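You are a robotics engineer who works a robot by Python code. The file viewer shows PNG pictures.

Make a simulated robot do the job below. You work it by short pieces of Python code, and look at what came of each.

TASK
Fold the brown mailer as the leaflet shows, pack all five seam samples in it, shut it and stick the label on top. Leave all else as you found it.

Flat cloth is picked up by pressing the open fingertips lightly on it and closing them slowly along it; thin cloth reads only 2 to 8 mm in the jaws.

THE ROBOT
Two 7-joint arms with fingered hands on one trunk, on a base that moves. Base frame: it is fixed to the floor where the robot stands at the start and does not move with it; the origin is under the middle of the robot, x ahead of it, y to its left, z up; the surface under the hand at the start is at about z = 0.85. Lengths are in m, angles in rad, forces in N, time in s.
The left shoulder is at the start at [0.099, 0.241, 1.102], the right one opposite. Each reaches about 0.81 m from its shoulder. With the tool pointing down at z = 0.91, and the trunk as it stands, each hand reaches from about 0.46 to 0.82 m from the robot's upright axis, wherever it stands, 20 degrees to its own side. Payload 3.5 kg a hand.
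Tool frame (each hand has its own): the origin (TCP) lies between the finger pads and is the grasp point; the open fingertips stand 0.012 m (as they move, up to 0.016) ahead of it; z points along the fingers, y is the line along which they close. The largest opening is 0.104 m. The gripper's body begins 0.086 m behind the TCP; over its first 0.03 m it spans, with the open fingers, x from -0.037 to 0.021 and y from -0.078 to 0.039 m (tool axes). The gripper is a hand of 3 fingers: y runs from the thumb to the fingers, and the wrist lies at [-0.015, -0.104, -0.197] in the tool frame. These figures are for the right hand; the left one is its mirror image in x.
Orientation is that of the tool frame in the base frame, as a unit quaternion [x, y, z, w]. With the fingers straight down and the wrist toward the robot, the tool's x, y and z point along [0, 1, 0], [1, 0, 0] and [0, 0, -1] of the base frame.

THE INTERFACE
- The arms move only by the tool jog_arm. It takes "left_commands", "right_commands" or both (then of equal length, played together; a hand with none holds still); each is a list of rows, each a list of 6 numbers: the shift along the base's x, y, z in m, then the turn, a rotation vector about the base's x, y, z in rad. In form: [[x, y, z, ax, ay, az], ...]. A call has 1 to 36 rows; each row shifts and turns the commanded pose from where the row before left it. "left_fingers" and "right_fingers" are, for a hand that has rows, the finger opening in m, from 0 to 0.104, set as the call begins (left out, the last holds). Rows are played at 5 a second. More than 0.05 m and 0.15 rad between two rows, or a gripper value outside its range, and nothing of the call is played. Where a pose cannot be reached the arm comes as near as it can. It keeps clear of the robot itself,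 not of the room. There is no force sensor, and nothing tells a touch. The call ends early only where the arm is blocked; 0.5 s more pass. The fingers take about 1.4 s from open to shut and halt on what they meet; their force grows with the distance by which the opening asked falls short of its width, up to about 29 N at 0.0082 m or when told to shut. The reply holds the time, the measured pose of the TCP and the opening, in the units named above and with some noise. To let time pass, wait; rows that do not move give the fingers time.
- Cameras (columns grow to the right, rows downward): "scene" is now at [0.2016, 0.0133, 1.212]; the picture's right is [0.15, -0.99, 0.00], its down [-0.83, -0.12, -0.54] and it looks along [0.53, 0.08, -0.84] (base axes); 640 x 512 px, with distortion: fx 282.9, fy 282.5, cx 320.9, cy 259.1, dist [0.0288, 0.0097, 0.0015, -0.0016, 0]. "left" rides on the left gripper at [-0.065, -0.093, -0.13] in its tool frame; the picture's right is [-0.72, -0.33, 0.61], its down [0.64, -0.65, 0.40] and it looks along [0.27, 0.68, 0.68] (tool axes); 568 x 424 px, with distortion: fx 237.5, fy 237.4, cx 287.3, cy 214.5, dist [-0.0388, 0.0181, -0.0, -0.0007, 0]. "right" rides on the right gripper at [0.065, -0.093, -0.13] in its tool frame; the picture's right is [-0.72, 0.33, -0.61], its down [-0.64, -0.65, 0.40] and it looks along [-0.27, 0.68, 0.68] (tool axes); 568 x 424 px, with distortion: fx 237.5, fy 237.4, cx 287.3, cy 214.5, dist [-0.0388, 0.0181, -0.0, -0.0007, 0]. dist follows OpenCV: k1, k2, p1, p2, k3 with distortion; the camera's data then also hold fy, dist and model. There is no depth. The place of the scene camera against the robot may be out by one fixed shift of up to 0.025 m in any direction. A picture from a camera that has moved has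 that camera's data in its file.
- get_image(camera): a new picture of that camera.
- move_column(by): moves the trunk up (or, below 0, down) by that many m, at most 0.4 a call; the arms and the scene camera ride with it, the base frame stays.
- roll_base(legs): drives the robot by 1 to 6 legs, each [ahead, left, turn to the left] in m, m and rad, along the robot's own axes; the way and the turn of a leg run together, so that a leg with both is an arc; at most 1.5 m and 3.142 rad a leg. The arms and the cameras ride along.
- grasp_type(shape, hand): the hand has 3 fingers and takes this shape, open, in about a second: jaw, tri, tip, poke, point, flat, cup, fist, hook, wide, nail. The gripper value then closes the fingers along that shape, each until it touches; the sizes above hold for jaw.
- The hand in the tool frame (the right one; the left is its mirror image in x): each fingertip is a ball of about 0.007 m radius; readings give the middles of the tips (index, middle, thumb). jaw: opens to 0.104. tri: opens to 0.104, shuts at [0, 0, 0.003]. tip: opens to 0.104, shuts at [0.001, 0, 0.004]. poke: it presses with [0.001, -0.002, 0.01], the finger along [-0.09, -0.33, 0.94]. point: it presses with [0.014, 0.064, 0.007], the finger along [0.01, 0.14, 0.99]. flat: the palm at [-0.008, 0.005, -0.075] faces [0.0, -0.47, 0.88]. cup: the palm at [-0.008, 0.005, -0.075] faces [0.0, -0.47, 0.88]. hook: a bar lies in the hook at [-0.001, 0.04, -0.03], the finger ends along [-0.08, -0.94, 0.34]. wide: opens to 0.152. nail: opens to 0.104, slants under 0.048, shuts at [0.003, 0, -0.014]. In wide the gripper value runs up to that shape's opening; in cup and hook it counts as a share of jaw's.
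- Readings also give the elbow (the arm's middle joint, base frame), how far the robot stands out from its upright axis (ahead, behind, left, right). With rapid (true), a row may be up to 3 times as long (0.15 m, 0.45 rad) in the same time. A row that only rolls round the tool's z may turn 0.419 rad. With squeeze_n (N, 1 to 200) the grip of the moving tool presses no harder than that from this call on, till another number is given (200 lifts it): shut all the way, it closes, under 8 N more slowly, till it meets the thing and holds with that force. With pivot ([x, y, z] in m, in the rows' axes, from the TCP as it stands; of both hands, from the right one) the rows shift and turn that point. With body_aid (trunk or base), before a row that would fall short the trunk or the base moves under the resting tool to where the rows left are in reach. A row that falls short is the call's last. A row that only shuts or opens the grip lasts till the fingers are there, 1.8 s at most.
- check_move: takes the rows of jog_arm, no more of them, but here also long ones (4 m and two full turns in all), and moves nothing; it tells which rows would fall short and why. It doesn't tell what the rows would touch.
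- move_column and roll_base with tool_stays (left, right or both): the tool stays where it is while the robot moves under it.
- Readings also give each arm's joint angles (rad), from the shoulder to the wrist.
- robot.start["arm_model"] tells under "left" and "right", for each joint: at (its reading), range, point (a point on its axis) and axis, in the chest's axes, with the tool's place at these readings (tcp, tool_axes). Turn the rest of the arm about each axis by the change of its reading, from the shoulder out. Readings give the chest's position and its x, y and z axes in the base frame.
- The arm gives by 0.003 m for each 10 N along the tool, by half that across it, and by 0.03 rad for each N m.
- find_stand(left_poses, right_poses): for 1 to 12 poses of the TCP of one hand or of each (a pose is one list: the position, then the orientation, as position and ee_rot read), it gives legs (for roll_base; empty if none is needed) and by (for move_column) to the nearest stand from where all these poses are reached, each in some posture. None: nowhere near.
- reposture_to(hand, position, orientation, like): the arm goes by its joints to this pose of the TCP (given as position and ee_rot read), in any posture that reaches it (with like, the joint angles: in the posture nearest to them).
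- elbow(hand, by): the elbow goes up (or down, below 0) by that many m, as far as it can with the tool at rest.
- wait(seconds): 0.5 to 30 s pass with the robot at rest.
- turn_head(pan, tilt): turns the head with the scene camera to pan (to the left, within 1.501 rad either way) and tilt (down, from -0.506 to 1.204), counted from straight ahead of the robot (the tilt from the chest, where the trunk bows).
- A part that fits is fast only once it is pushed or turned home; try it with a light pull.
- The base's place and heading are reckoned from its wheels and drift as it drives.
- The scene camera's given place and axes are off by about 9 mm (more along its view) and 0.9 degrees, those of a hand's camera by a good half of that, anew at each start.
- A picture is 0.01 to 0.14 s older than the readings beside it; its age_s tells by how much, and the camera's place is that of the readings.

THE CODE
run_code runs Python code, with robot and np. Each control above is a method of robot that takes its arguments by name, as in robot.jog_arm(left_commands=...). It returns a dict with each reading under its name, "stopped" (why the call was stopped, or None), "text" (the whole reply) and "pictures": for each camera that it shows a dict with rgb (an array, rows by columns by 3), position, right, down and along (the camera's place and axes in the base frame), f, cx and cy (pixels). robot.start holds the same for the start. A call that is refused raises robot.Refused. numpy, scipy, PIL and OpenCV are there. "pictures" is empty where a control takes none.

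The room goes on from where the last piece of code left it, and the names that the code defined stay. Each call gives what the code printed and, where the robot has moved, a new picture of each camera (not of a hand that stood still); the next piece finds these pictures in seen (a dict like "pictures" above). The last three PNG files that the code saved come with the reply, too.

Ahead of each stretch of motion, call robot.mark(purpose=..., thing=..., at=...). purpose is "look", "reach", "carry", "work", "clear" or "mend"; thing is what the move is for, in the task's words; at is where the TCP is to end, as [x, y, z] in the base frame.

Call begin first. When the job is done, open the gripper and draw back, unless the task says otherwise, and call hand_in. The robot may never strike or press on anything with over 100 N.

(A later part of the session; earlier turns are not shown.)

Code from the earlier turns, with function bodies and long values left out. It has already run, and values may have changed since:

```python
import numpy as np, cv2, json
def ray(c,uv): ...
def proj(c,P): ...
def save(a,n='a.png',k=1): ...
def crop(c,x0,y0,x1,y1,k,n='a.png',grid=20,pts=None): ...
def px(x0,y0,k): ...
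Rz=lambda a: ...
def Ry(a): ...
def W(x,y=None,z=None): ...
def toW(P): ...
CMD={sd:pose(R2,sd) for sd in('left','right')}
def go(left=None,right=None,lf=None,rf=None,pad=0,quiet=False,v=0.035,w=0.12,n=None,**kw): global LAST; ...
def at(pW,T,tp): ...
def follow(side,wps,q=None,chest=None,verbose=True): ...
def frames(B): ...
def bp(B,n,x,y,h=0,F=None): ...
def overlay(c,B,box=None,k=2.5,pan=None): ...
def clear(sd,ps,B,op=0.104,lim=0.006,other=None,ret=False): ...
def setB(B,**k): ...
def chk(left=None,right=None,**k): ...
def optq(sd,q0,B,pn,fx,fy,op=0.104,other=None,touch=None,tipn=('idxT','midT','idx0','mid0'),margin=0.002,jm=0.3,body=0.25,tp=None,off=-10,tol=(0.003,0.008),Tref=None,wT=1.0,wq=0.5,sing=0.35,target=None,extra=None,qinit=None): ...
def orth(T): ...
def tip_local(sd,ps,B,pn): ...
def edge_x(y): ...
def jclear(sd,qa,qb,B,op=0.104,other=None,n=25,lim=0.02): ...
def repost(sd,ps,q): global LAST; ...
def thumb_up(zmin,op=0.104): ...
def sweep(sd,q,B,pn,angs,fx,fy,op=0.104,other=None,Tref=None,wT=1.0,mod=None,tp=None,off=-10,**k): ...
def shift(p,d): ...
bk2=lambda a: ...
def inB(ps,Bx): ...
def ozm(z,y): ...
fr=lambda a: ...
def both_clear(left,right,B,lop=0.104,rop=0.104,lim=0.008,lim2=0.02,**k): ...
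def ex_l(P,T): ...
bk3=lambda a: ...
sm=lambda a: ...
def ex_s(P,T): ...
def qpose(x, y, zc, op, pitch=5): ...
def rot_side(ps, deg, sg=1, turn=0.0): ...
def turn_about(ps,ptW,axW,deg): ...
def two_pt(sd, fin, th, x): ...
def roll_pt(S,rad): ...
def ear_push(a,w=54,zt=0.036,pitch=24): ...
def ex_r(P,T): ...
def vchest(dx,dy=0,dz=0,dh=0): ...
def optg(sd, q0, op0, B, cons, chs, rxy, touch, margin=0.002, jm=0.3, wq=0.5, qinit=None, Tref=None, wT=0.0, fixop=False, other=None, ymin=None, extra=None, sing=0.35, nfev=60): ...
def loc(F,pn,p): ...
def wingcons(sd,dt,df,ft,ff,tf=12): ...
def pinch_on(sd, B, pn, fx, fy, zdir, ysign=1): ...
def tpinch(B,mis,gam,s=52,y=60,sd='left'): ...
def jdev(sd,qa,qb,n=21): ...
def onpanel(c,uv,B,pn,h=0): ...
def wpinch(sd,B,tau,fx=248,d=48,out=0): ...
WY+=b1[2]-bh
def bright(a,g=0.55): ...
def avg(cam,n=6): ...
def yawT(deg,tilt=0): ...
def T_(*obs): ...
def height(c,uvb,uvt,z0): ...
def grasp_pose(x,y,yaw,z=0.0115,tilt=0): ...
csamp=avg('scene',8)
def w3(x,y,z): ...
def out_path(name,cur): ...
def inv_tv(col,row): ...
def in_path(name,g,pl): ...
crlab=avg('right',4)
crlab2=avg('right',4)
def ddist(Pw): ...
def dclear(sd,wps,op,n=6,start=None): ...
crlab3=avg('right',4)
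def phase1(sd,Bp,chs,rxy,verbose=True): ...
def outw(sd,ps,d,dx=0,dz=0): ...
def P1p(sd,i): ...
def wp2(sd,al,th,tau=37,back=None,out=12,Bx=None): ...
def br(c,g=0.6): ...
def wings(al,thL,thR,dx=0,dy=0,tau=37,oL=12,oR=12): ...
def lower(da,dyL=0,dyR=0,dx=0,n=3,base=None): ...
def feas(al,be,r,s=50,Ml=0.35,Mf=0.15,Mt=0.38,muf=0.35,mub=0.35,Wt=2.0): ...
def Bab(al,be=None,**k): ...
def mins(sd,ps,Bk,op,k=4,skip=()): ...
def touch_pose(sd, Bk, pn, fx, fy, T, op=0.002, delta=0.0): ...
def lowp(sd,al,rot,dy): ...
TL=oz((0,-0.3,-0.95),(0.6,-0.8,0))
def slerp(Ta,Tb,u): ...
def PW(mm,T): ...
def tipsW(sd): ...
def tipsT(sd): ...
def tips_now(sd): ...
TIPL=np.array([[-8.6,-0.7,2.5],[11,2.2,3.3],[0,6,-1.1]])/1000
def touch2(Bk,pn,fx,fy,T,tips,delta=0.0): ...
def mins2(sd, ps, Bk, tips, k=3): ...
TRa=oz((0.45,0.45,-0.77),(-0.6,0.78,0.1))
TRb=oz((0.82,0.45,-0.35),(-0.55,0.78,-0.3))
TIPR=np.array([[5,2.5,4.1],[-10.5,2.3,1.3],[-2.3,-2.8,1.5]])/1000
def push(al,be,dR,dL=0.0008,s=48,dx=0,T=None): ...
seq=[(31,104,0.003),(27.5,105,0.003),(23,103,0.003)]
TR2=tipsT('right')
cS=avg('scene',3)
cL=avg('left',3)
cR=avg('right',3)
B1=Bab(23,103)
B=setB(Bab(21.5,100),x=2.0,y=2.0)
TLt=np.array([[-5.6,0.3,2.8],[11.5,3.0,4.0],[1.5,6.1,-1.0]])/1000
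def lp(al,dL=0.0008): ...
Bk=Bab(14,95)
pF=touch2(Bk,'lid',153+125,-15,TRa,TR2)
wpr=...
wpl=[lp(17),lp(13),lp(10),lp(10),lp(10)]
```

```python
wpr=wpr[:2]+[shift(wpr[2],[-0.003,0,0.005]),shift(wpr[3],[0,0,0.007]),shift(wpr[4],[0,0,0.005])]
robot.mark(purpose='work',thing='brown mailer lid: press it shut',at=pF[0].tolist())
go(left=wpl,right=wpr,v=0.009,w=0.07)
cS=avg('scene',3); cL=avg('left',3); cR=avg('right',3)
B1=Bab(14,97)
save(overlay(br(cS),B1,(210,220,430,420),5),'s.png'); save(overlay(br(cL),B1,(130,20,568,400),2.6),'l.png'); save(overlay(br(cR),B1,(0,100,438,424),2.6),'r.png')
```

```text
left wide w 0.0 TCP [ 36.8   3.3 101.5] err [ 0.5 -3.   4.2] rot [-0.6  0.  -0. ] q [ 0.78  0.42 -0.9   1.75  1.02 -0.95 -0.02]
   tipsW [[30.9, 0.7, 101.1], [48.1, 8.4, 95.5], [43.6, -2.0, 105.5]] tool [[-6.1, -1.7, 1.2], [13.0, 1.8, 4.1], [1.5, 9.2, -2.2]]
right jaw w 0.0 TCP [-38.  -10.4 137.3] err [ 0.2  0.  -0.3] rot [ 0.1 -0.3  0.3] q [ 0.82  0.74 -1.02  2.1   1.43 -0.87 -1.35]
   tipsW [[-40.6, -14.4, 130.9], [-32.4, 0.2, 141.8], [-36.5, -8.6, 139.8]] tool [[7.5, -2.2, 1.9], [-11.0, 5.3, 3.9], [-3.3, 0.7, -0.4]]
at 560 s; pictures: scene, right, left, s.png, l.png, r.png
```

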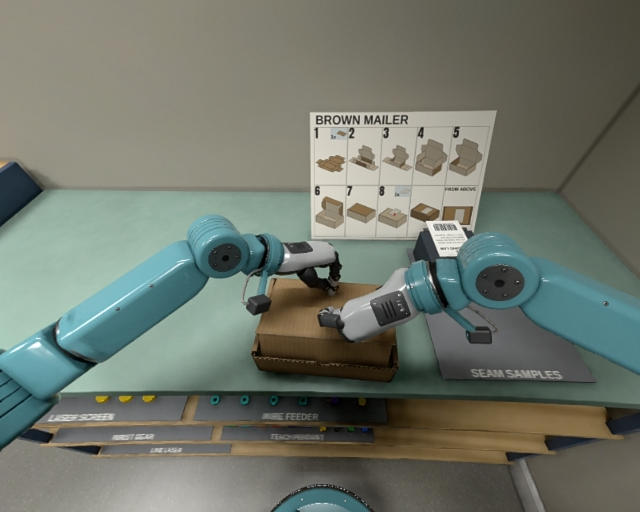

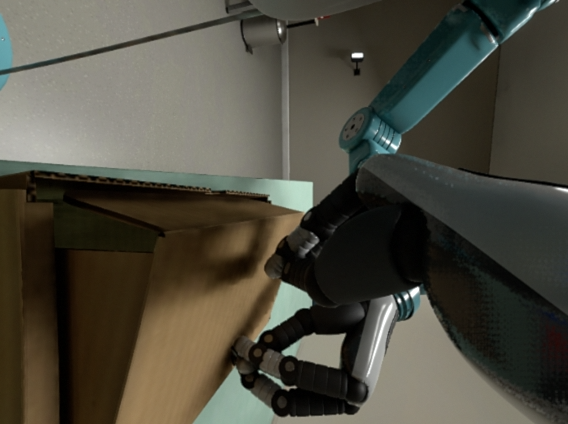

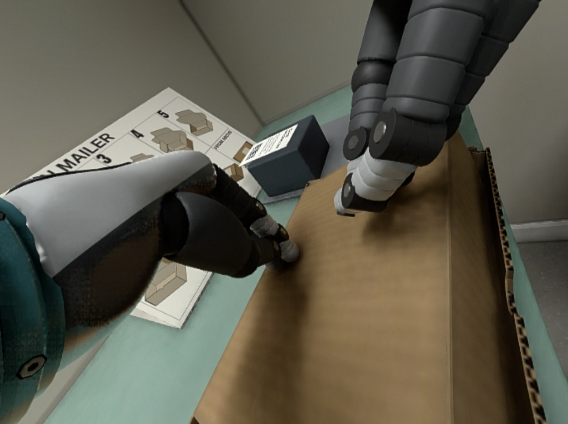

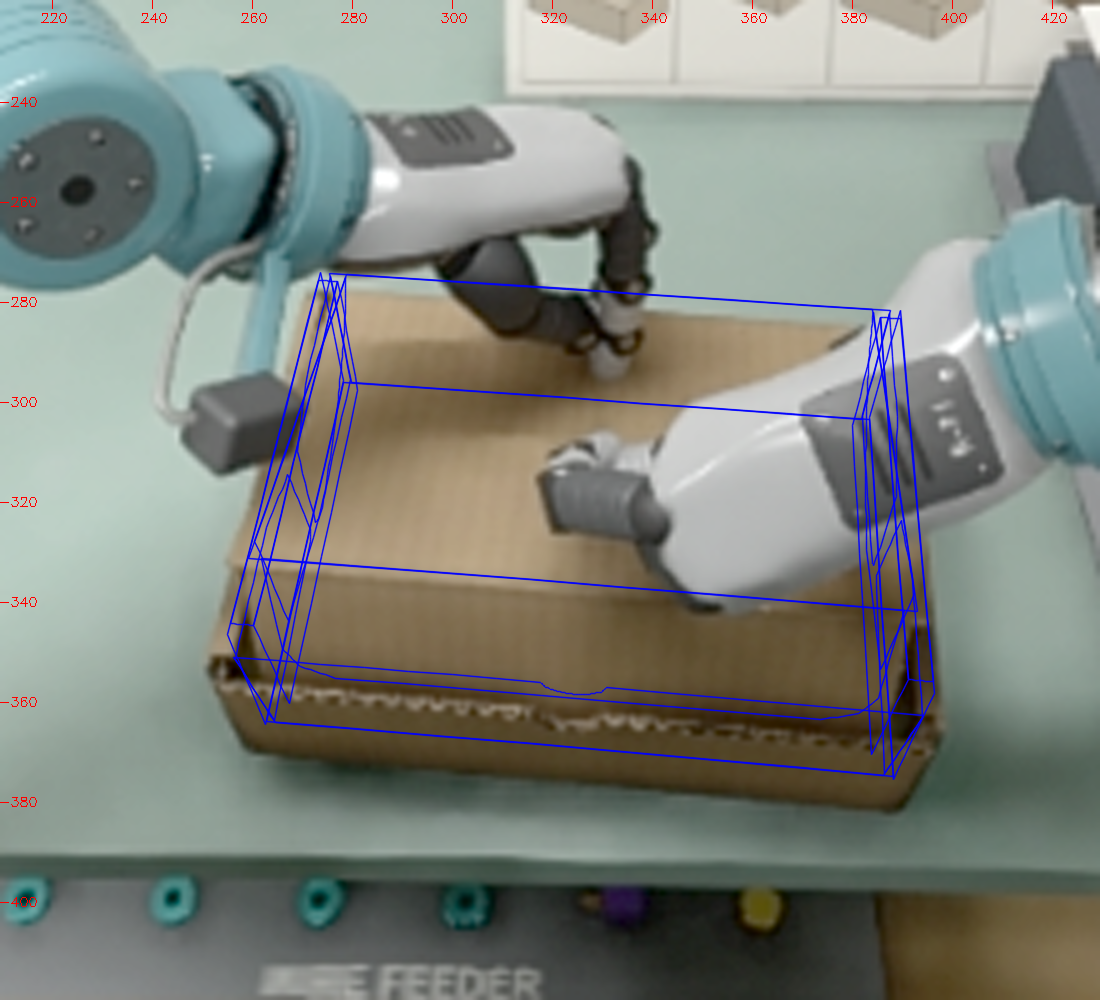

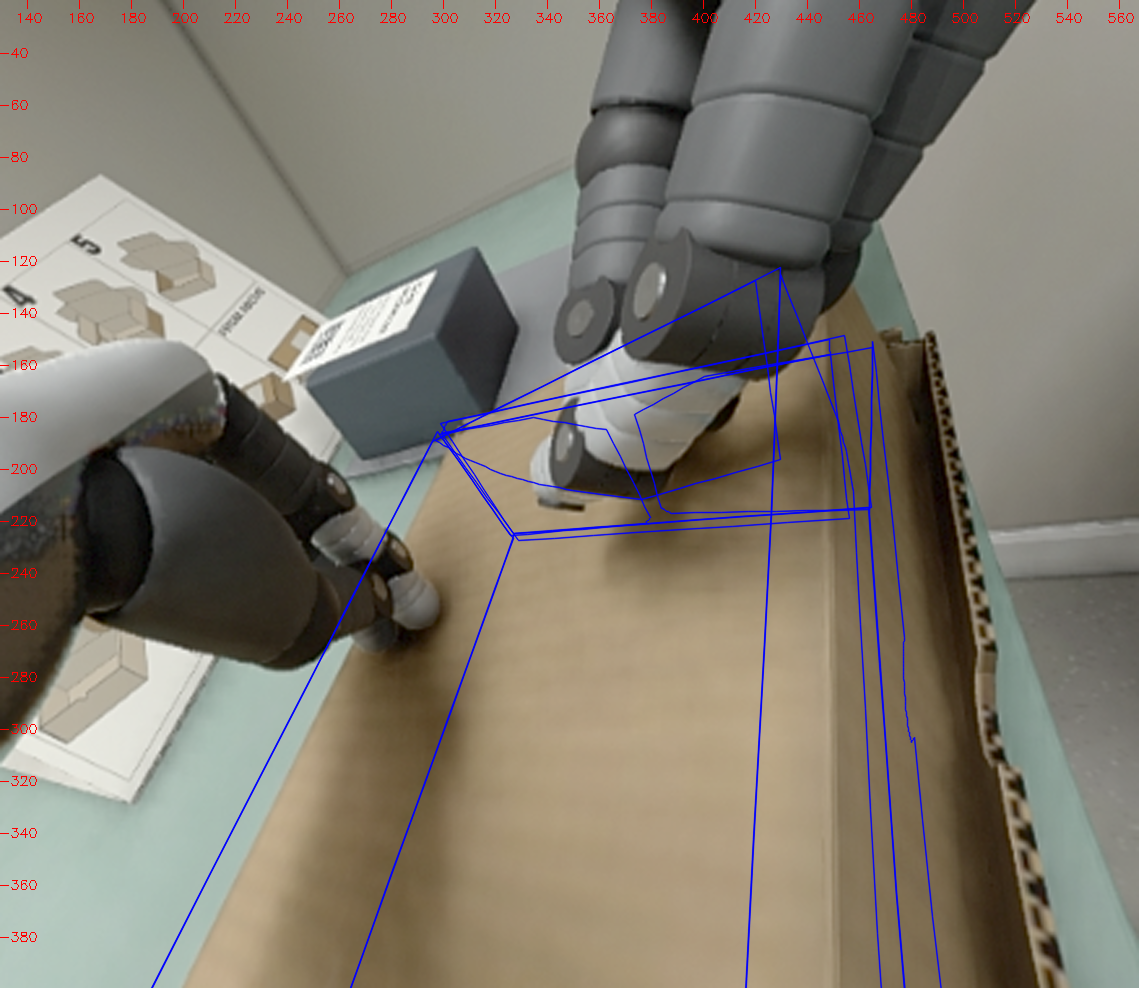

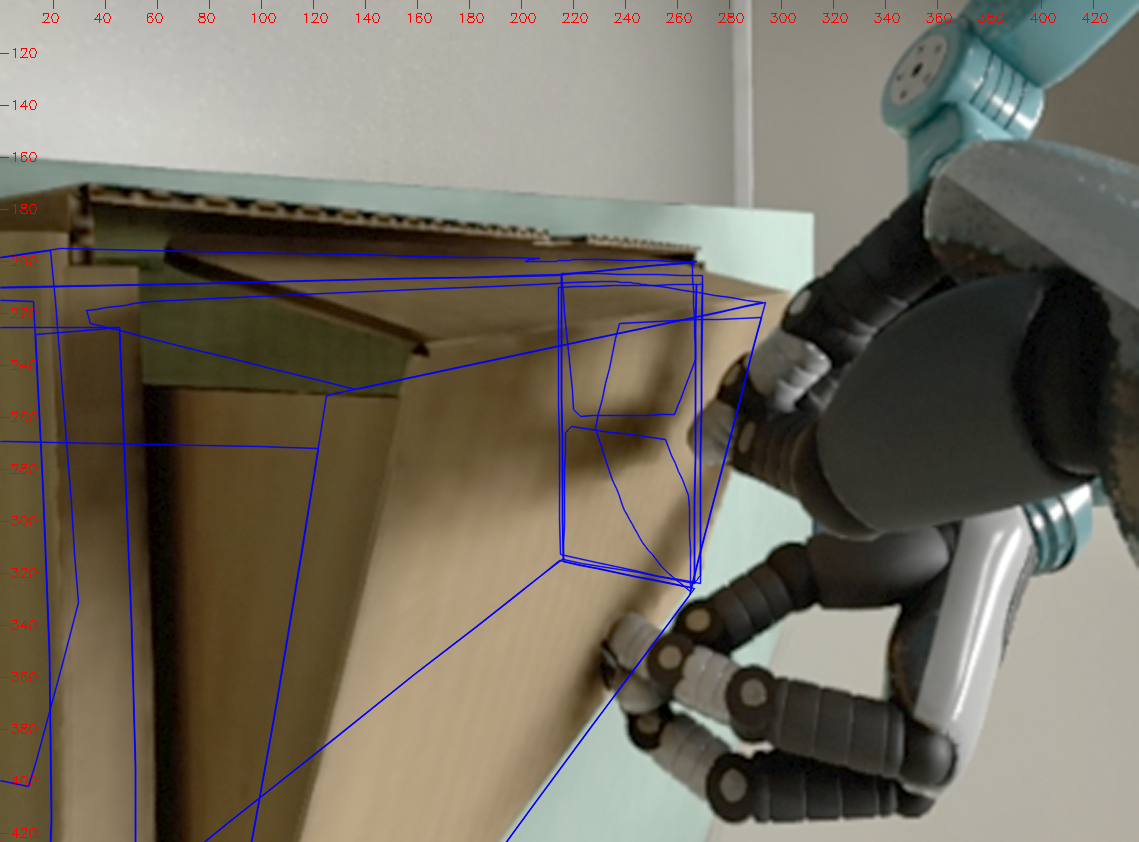

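```python
tp=tipsT('right')[0]
pA=at([-0.039,-0.014,0.118],TRa,tp); pB=at([-0.036,-0.014,0.0845],TRa,tp)
robot.mark(purpose='work',thing='brown mailer lid: press it shut',at=pB[0].tolist())
go(right=[pA,pB],v=0.007,pad=2)
cS=avg('scene',3); cL=avg('left',3); cR=avg('right',3)
B1=setB(Bab(0,92),x=-8,y=3)
save(overlay(br(cS),B1,(210,220,430,420),5),'s.png'); save(overlay(br(cL),B1,(130,20,568,400),2.6),'l.png'); save(overlay(br(cR),B1,(0,100,438,424),2.6),'r.png')
```

```text
left wide w 0.0 TCP [35.5  4.1 97.3] err [-0.8 -2.2  0. ] rot [-0.1  0.1 -0. ] q [ 0.77  0.43 -0.91  1.74  1.02 -0.95 -0.02]
   tipsW [[29.7, 1.3, 95.4], [45.8, 8.5, 92.7], [42.4, -1.2, 101.3]] tool [[-5.9, -1.9, 2.7], [11.5, 2.0, 3.1], [1.5, 9.2, -2.2]]
right jaw w 0.0 TCP [-35.1 -11.6  90.9] err [-1.8 -1.7 -0. ] rot [ 0.1 -0.3  0.3] q [ 0.74  0.72 -1.06  2.    1.43 -0.81 -1.48]
   tipsW [[-36.4, -15.6, 85.5], [-28.7, -0.8, 96.2], [-34.9, -8.7, 92.2]] tool [[5.9, -2.9, 1.8], [-12.1, 5.1, 3.8], [-2.2, 2.3, 0.4]]
at 566 s; pictures: scene, right, left, s.png, l.png, r.png
```

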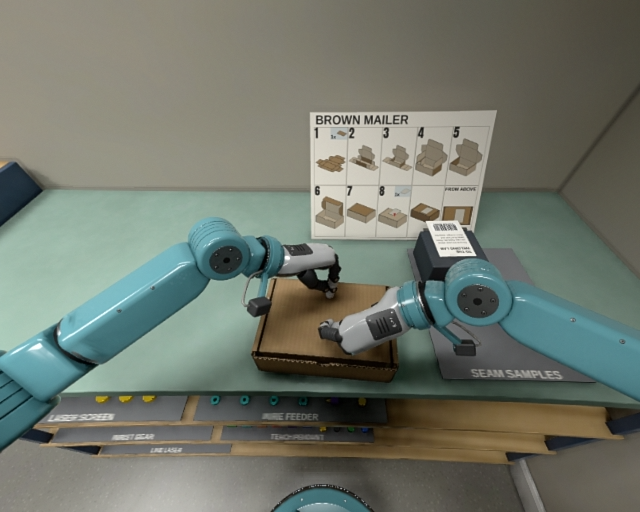

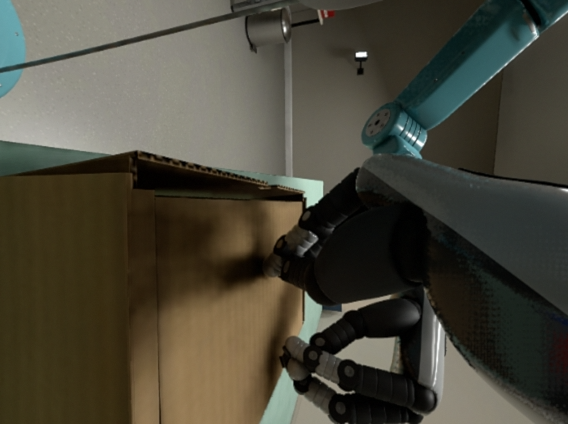

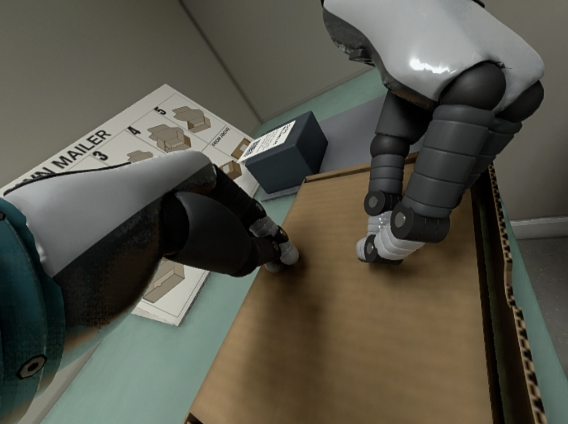

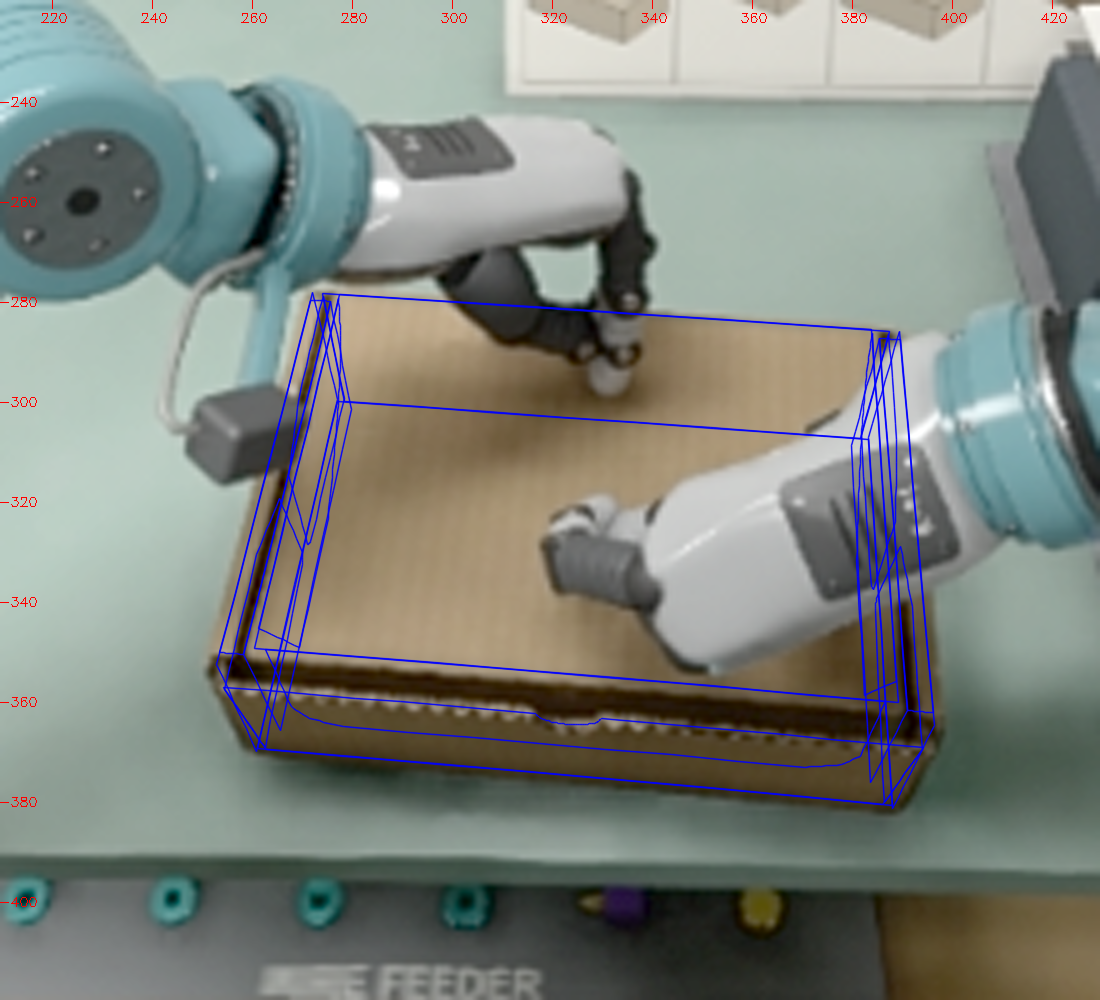

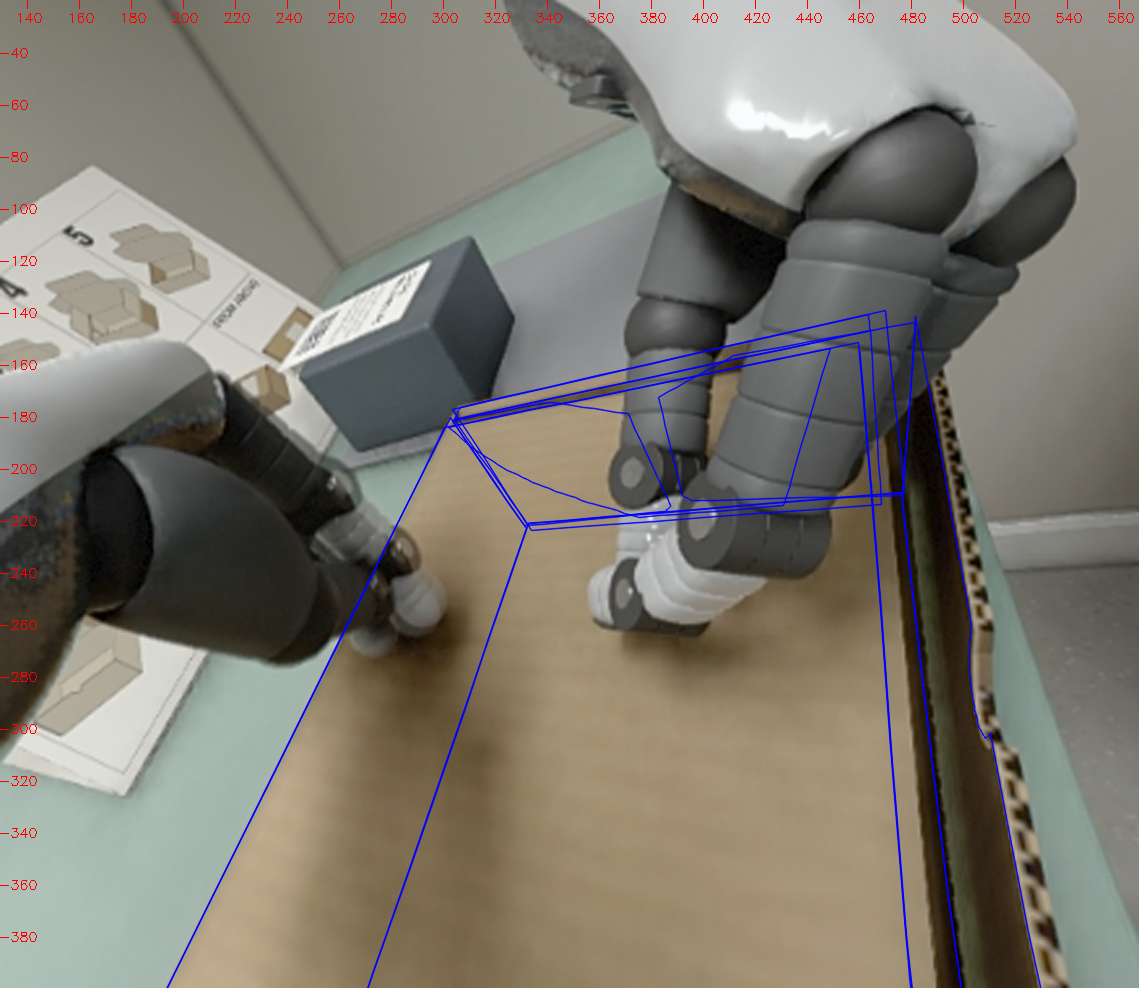

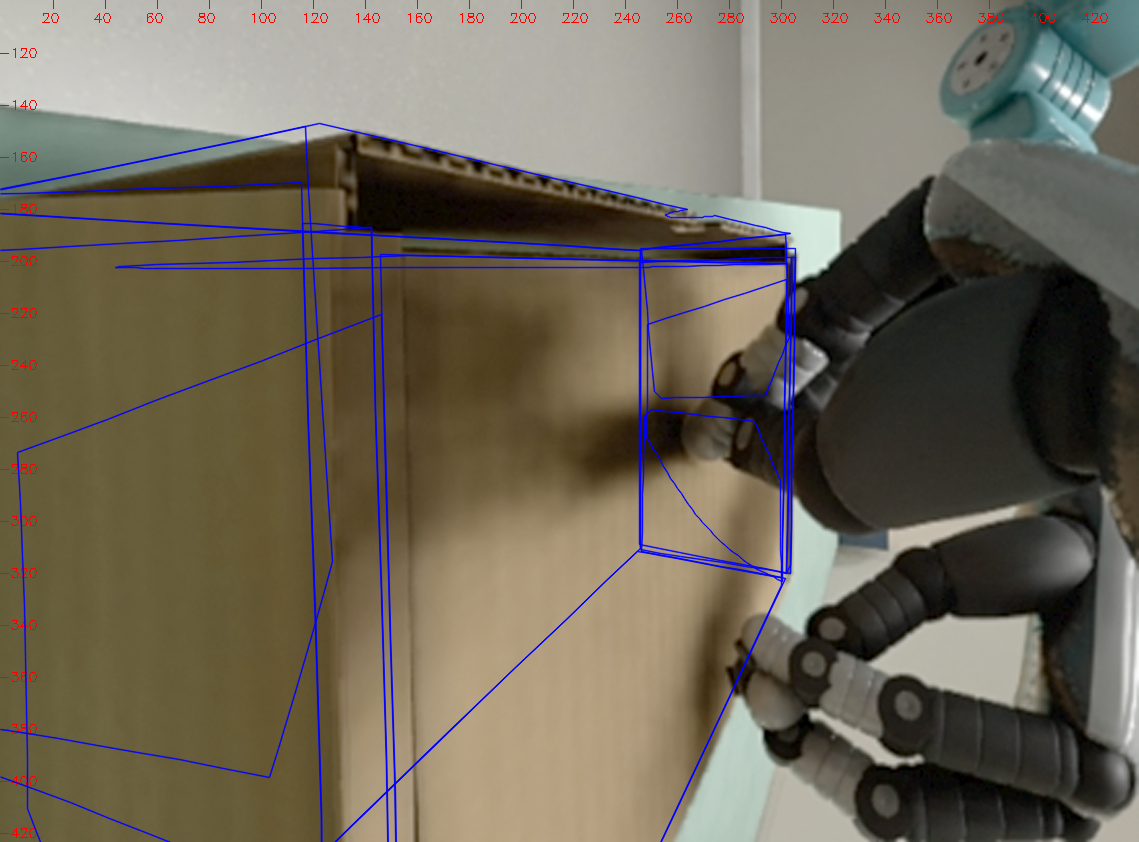

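```python
B=setB(Bab(-1,92),x=-9,y=2.5)
for n,cc in (('a',crlab),('b',crlab2),('c',crlab3)):
    print(toW(np.array(cc['position'])).round(3)); save(br(cc,0.8)['rgb'],n+'.png',2)
```

```text
[ 0.167 -0.294  0.143]
[ 0.164 -0.292  0.165]
[ 0.009 -0.338  0.144]
at 566 s; pictures: a.png, b.png, c.png
```

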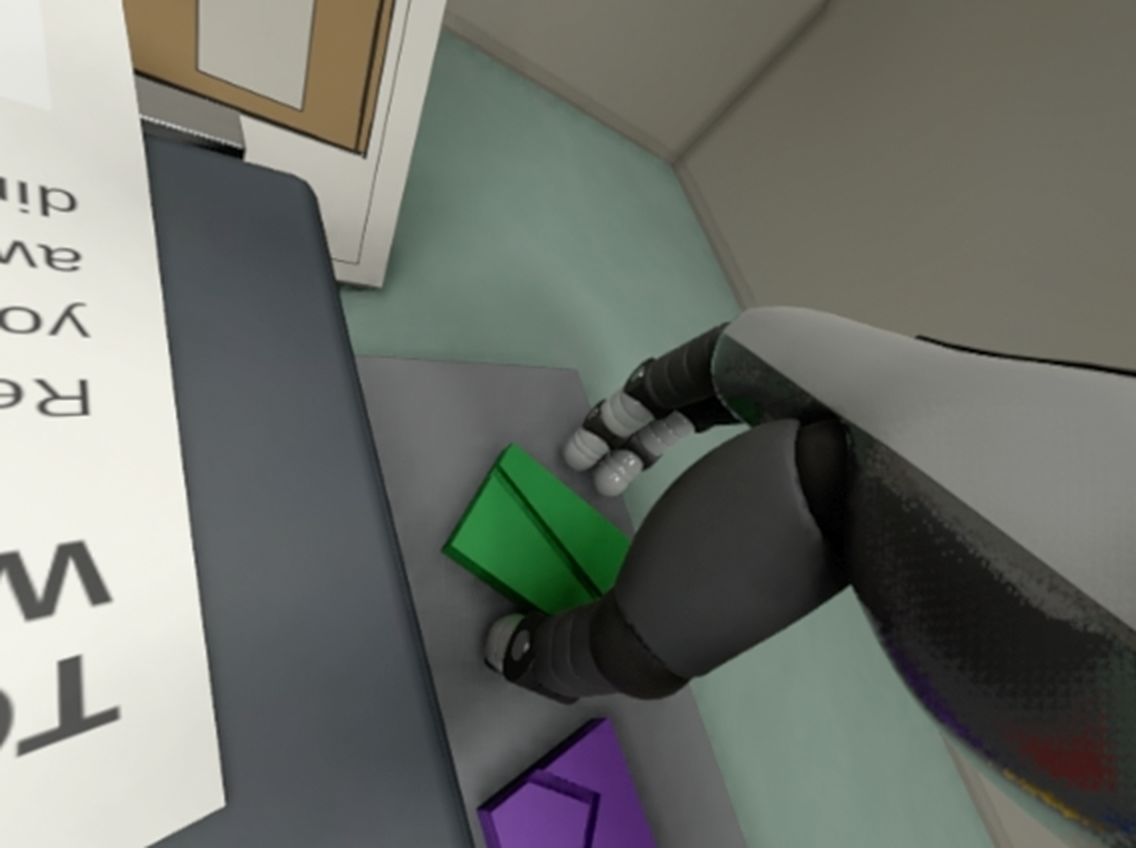

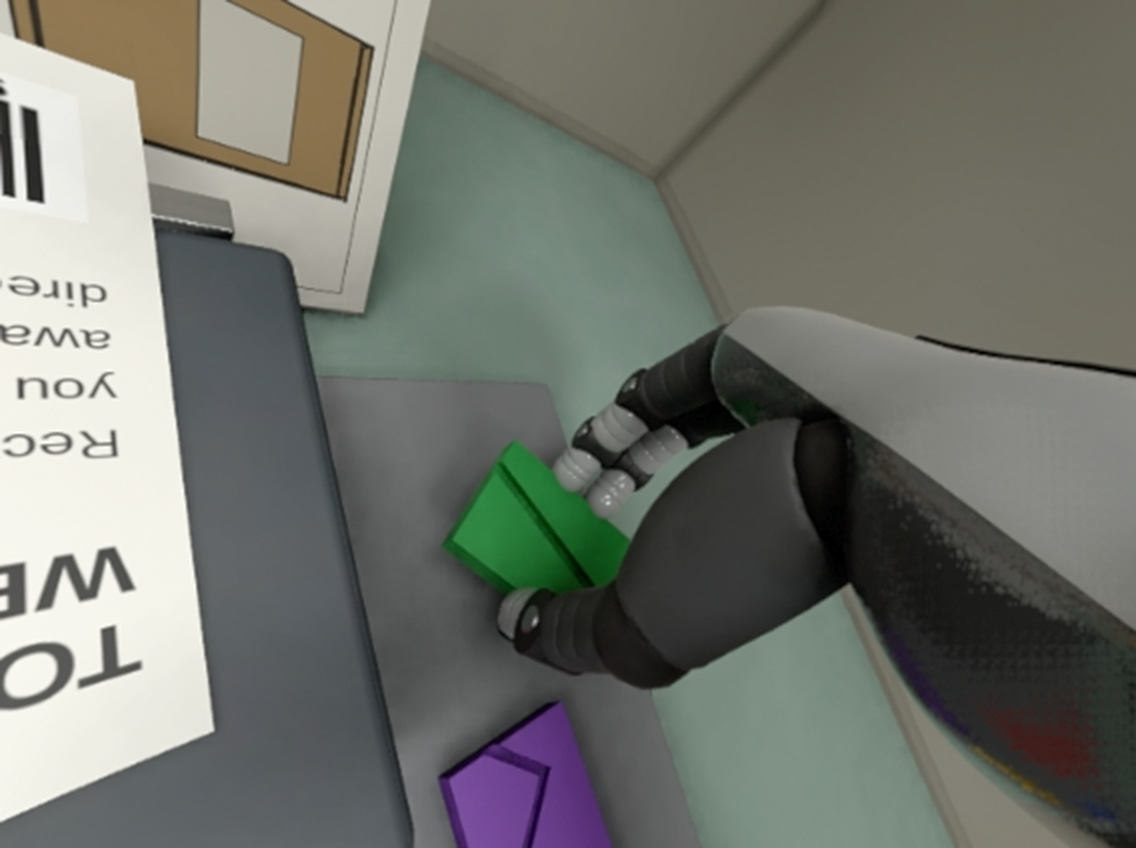

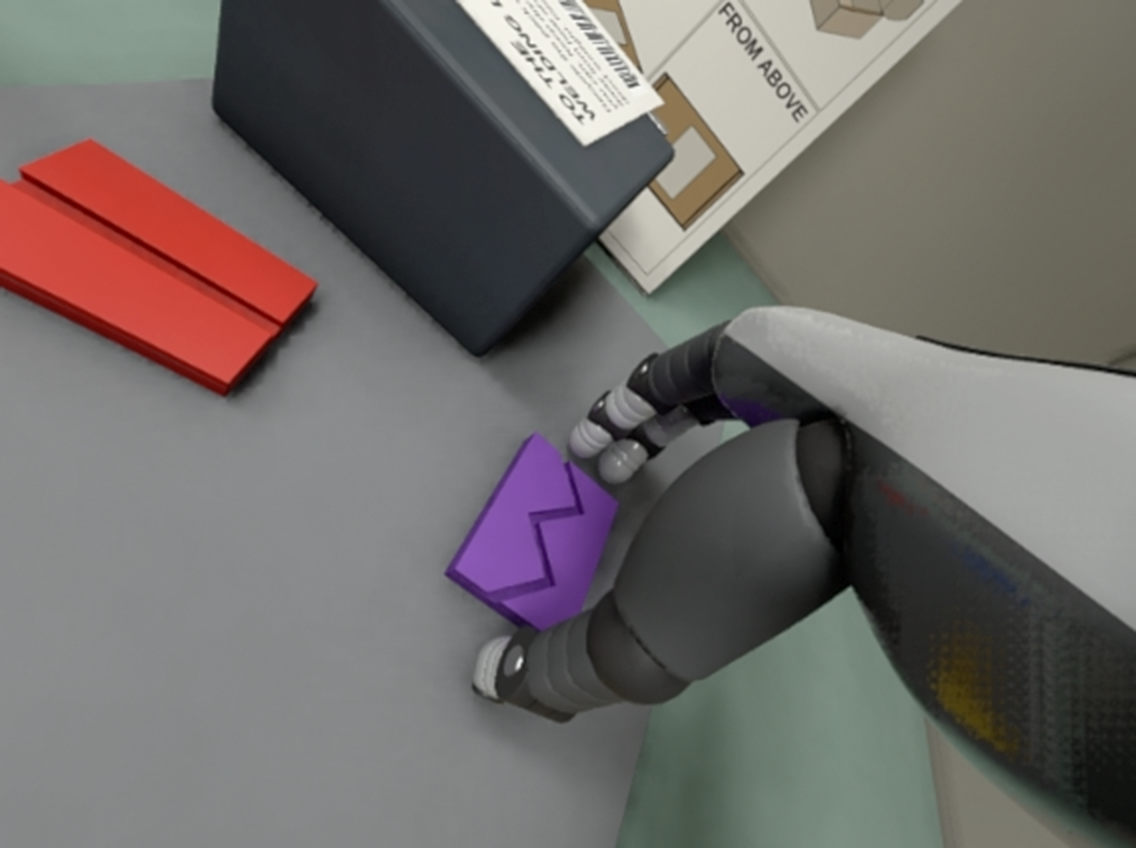

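```python
cL=avg('left',6); cS=avg('scene',4)
crop(br(cL,0.7),220,95,350,225,8,'l.png',10); crop(br(csamp,0.7),400,200,510,300,9,'s.png',10); crop(br(crlab3,0.7),210,0,390,160,6,'c.png',10)
print(toW(np.array(cL['position'])),toW(np.array(csamp['position'])),toW(np.array(cS['position'])))
```

```text
[-0.0828  0.0778  0.2101] [-0.2652 -0.0133  0.5331] [-0.2656 -0.0133  0.534 ]
at 566 s; pictures: l.png, s.png, c.png
```

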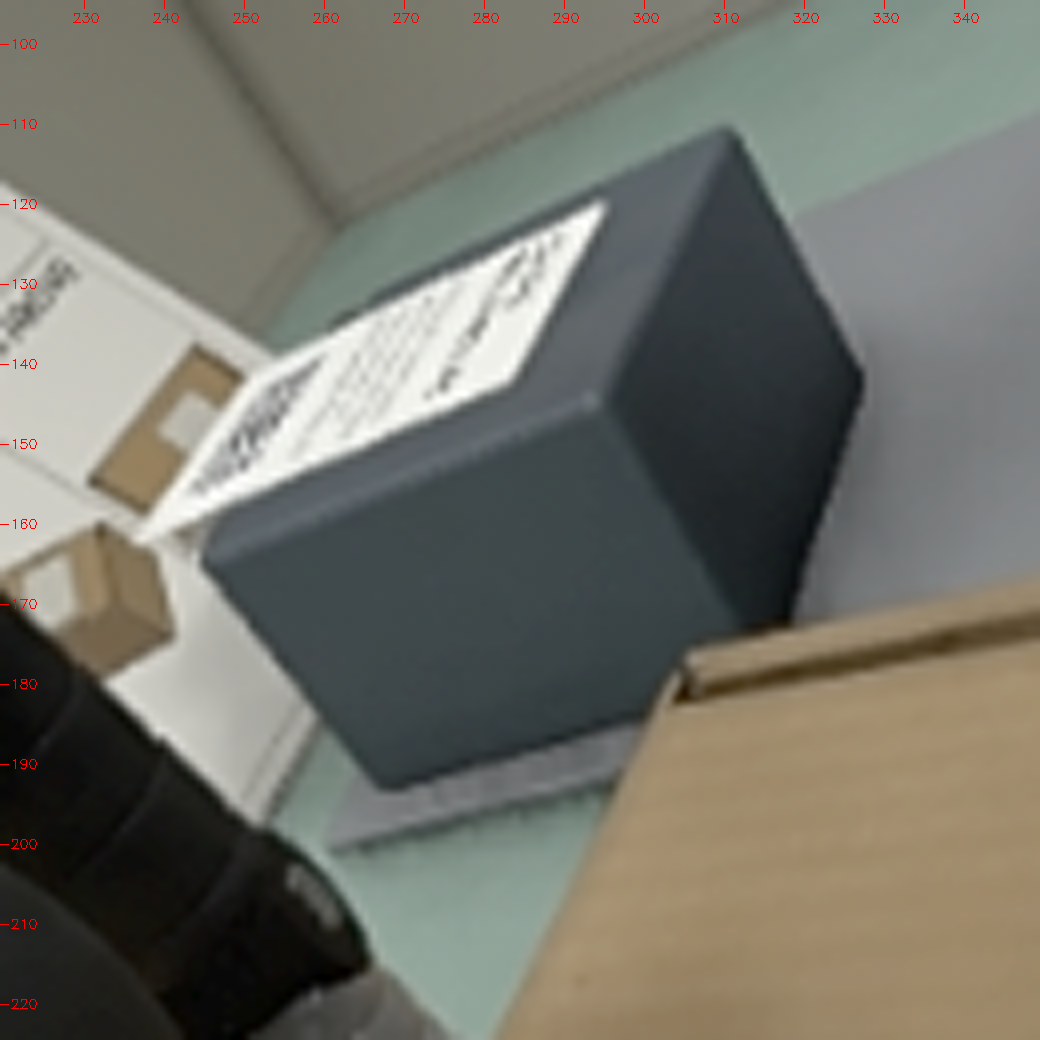

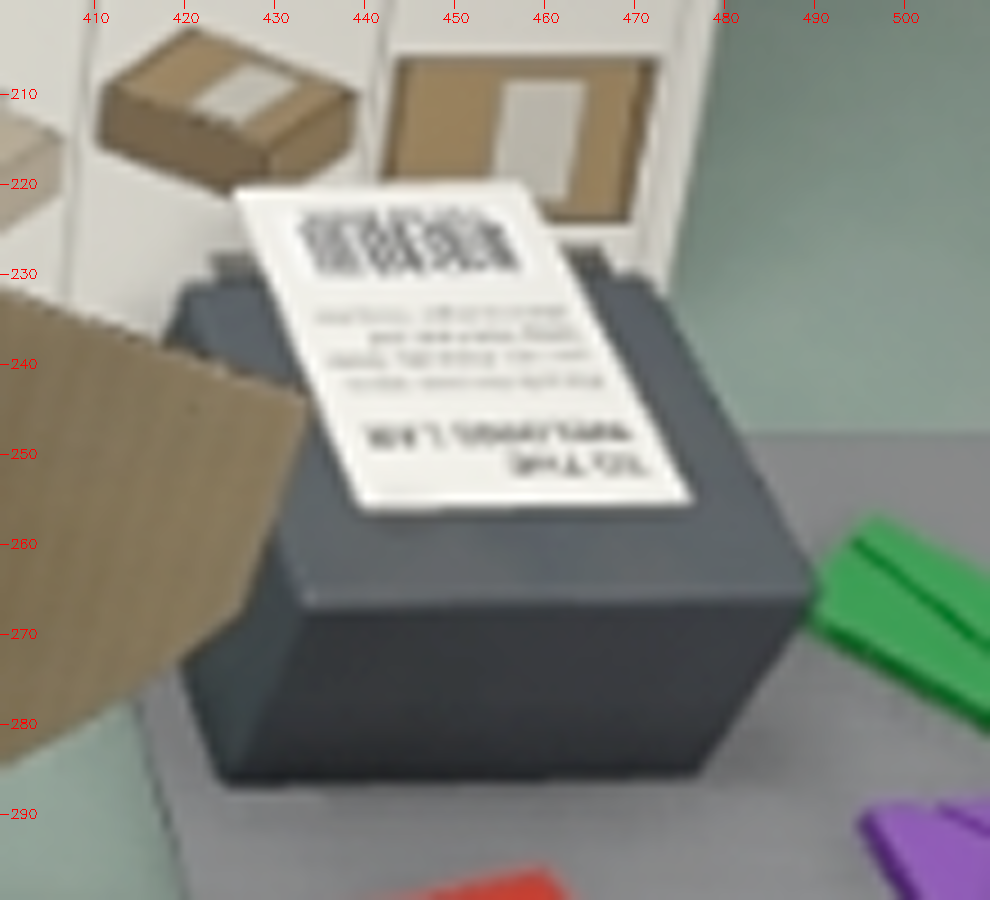

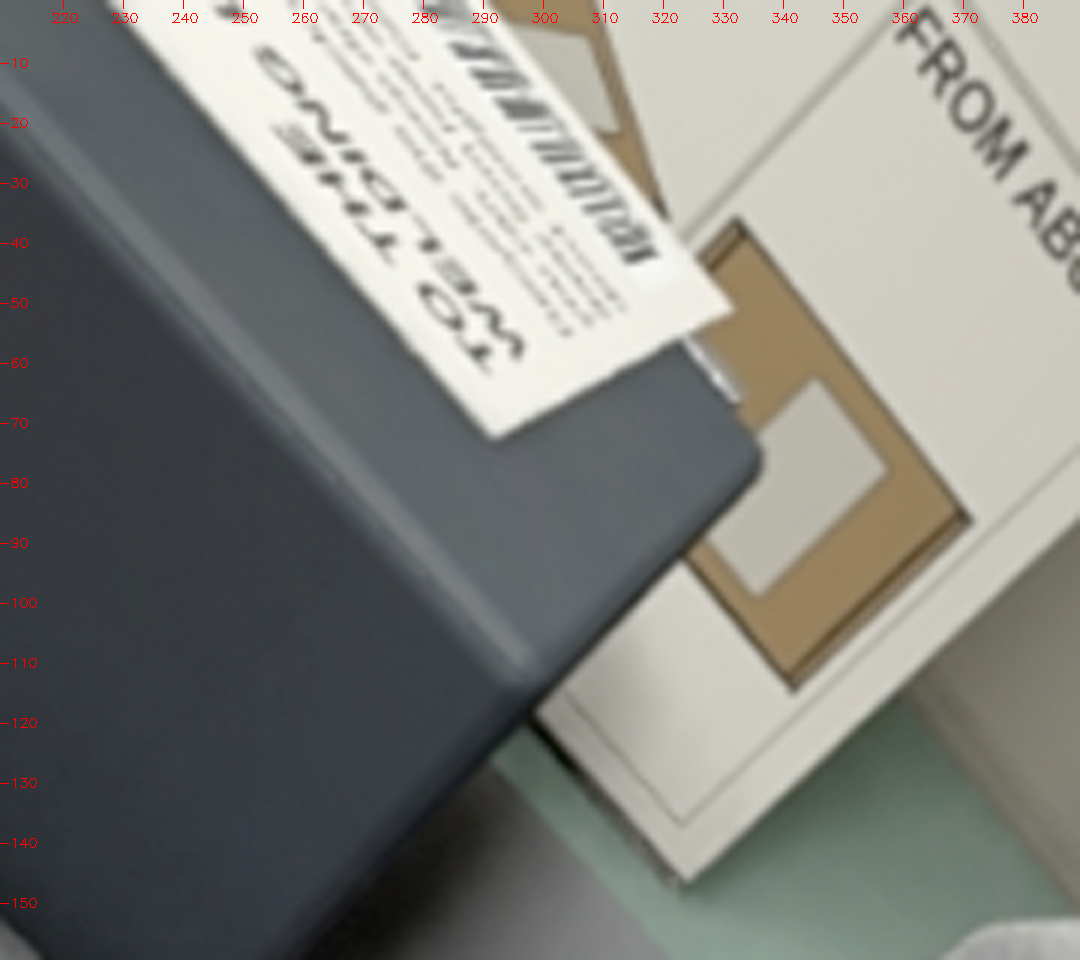

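```python
pl=px(220,95,8); ps=px(400,200,9); p3=px(210,0,6); p2=px(0,0,2)
obs={'nearR':((cL,pl(607,201)),(csamp,ps(694,504)),(crlab3,p3(495,441)),(crlab2,p2(214,731)),(crlab,p2(226,805))),
'nearL':((cL,pl(513,384)),(csamp,ps(362,511))),
'farR':((csamp,ps(522,183)),(crlab3,p3(735,311)),(crlab2,p2(134,81))),
'farL':((cL,pl(130,543)),(csamp,ps(232,189))),
'lipR_far':((csamp,ps(600,247)),(crlab2,p2(230,201)),(crlab,p2(241,116))),
'lipR_near':((crlab2,p2(234,235)),(crlab,p2(244,151)),(crlab3,p3(738,403))),
'dispBR':((crlab2,p2(290,258)),(crlab,p2(314,183)),(crlab3,p3(764,458)),(csamp,ps(645,279))),
'leafBR':((crlab2,p2(364,312)),(crlab,p2(382,287)),(crlab3,p3(688,883))),
'leafpicTR':((crlab2,p2(373,47)),(crlab3,p3(972,520)),(csamp,ps(660,58))),
'leafpicBR':((crlab2,p2(345,200)),(crlab,p2(366,155)),(crlab3,p3(793,690)),(csamp,ps(630,222))),
'leafpicBL':((crlab3,p3(640,330)),(cL,pl(145,513))),
'dispFL':((cL,pl(597,402)),(csamp,ps(307,603))),'dispFR':((cL,pl(727,127)),(csamp,ps(813,590)),(crlab3,p3(528,680)))}
LP={}
for n,o in obs.items(): LP[n],e=T_(*o); print(n,LP[n],e)
for n,uv in (('leafTL',(310,111.5)),('leafTR',(496,110)),('leafBL',(311,238))): print(n, toW(np.array(cS['position']))*1000, (Rz(-WY)@np.array(ray(cS,uv)).reshape(3)).round(3))
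print(T_((cS,(496,110)),(cL,(166.5,84))))
```

```text
nearR [ 159.6 -298.5   83.6] [[-0.1, -0.9], [-0.2, 0.5], [-1.1, -0.0], [1.4, -1.3], [-1.8, -6.8]]
nearL [ 154.4 -224.4   80.4] [[-0.5, -0.0], [0.1, 0.4]]
farR [ 273.8 -286.    82. ] [[0.1, 0.4], [-0.5, 0.2], [-0.1, -4.5]]
farL [ 266.1 -211.1   81.7] [[-0.6, 0.0], [0.2, 0.4]]
lipR_far [ 251.4 -300.8   80.8] [[0.0, 0.4], [0.8, -2.6], [-1.4, -0.6]]
lipR_near [ 240.1 -301.2   83.2] [[1.2, -1.1], [0.4, 1.6], [-0.4, -0.4]]
dispBR [ 240.2 -309.9   81.4] [[-0.8, -3.1], [-3.4, 0.7], [0.1, 0.4], [0.5, 0.2]]
leafBR [ 287.9 -352.     6.6] [[0.5, -0.3], [-0.3, 0.3], [-0.1, -0.1]]
leafpicTR [ 332.7 -335.9   79.6] [[-0.1, -2.9], [0.0, 0.5], [-0.1, 0.5]]
leafpicBR [ 308.2 -337.1   41. ] [[0.7, -1.9], [-1.4, 0.2], [0.1, 0.1], [0.1, 0.4]]
leafpicBL [ 317.9 -266.8   60.3] [[2.2, -2.0], [1.0, 1.0]]
dispFL [ 126.5 -207.7   78.4] [[-0.5, -0.0], [0.1, 0.3]]
dispFR [ 138.1 -320.6   80.3] [[-0.7, -0.2], [0.1, 0.5], [-0.5, 0.6]]
leafTL [-265.607   -13.2897  533.9742] [ 0.923  0.12  -0.366]
leafTR [-265.607   -13.2897  533.9742] [ 0.857 -0.397 -0.327]
leafBL [-265.607   -13.2897  533.9742] [ 0.704  0.105 -0.703]
(array([ 445.1, -344.8,  260.6]), [[0.8, 0.9], [-1.3, 0.1]])
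at 566 s; pictures: none, as the robot has not moved
```

```python
LB0=np.array([287.9,-352,3.])/1000; LB1=np.array([266,66,3.])/1000; LT0=np.array([445,-344.8,260.6])/1000
eu=(LB0-LB1)/np.linalg.norm(LB0-LB1); ev=LT0-LB0; ev-=eu*(ev@eu); ev/=np.linalg.norm(ev); en=np.cross(eu,ev); print(eu,ev,en)
def rect(c,u0,u1,v0,v1,res):
    U,V=np.meshgrid(np.arange(u0,u1,res),np.arange(v1,v0,-res)); P=LB0+U.reshape(-1,1)*eu+V.reshape(-1,1)*ev
    uv=proj(c,W(P)).astype(np.float32).reshape(*U.shape,2); return cv2.remap(c['rgb'],uv[...,0],uv[...,1],cv2.INTER_CUBIC)
a=np.hstack([rect(cc,-0.105,0.0,0.03,0.125,0.0002) for cc in (crlab2,crlab3)]); save(a,'a.png')
save(rect(csamp,-0.43,0.0,0.0,0.15,0.00035),'b.png')
save(rect(cL,-0.30,-0.08,0.0,0.15,0.0002),'c.png')
```

```text
[ 0.0523 -0.9986  0.    ] [0.5203 0.0273 0.8535] [-0.8523 -0.0447  0.5211]
at 566 s; pictures: a.png, b.png, c.png
```

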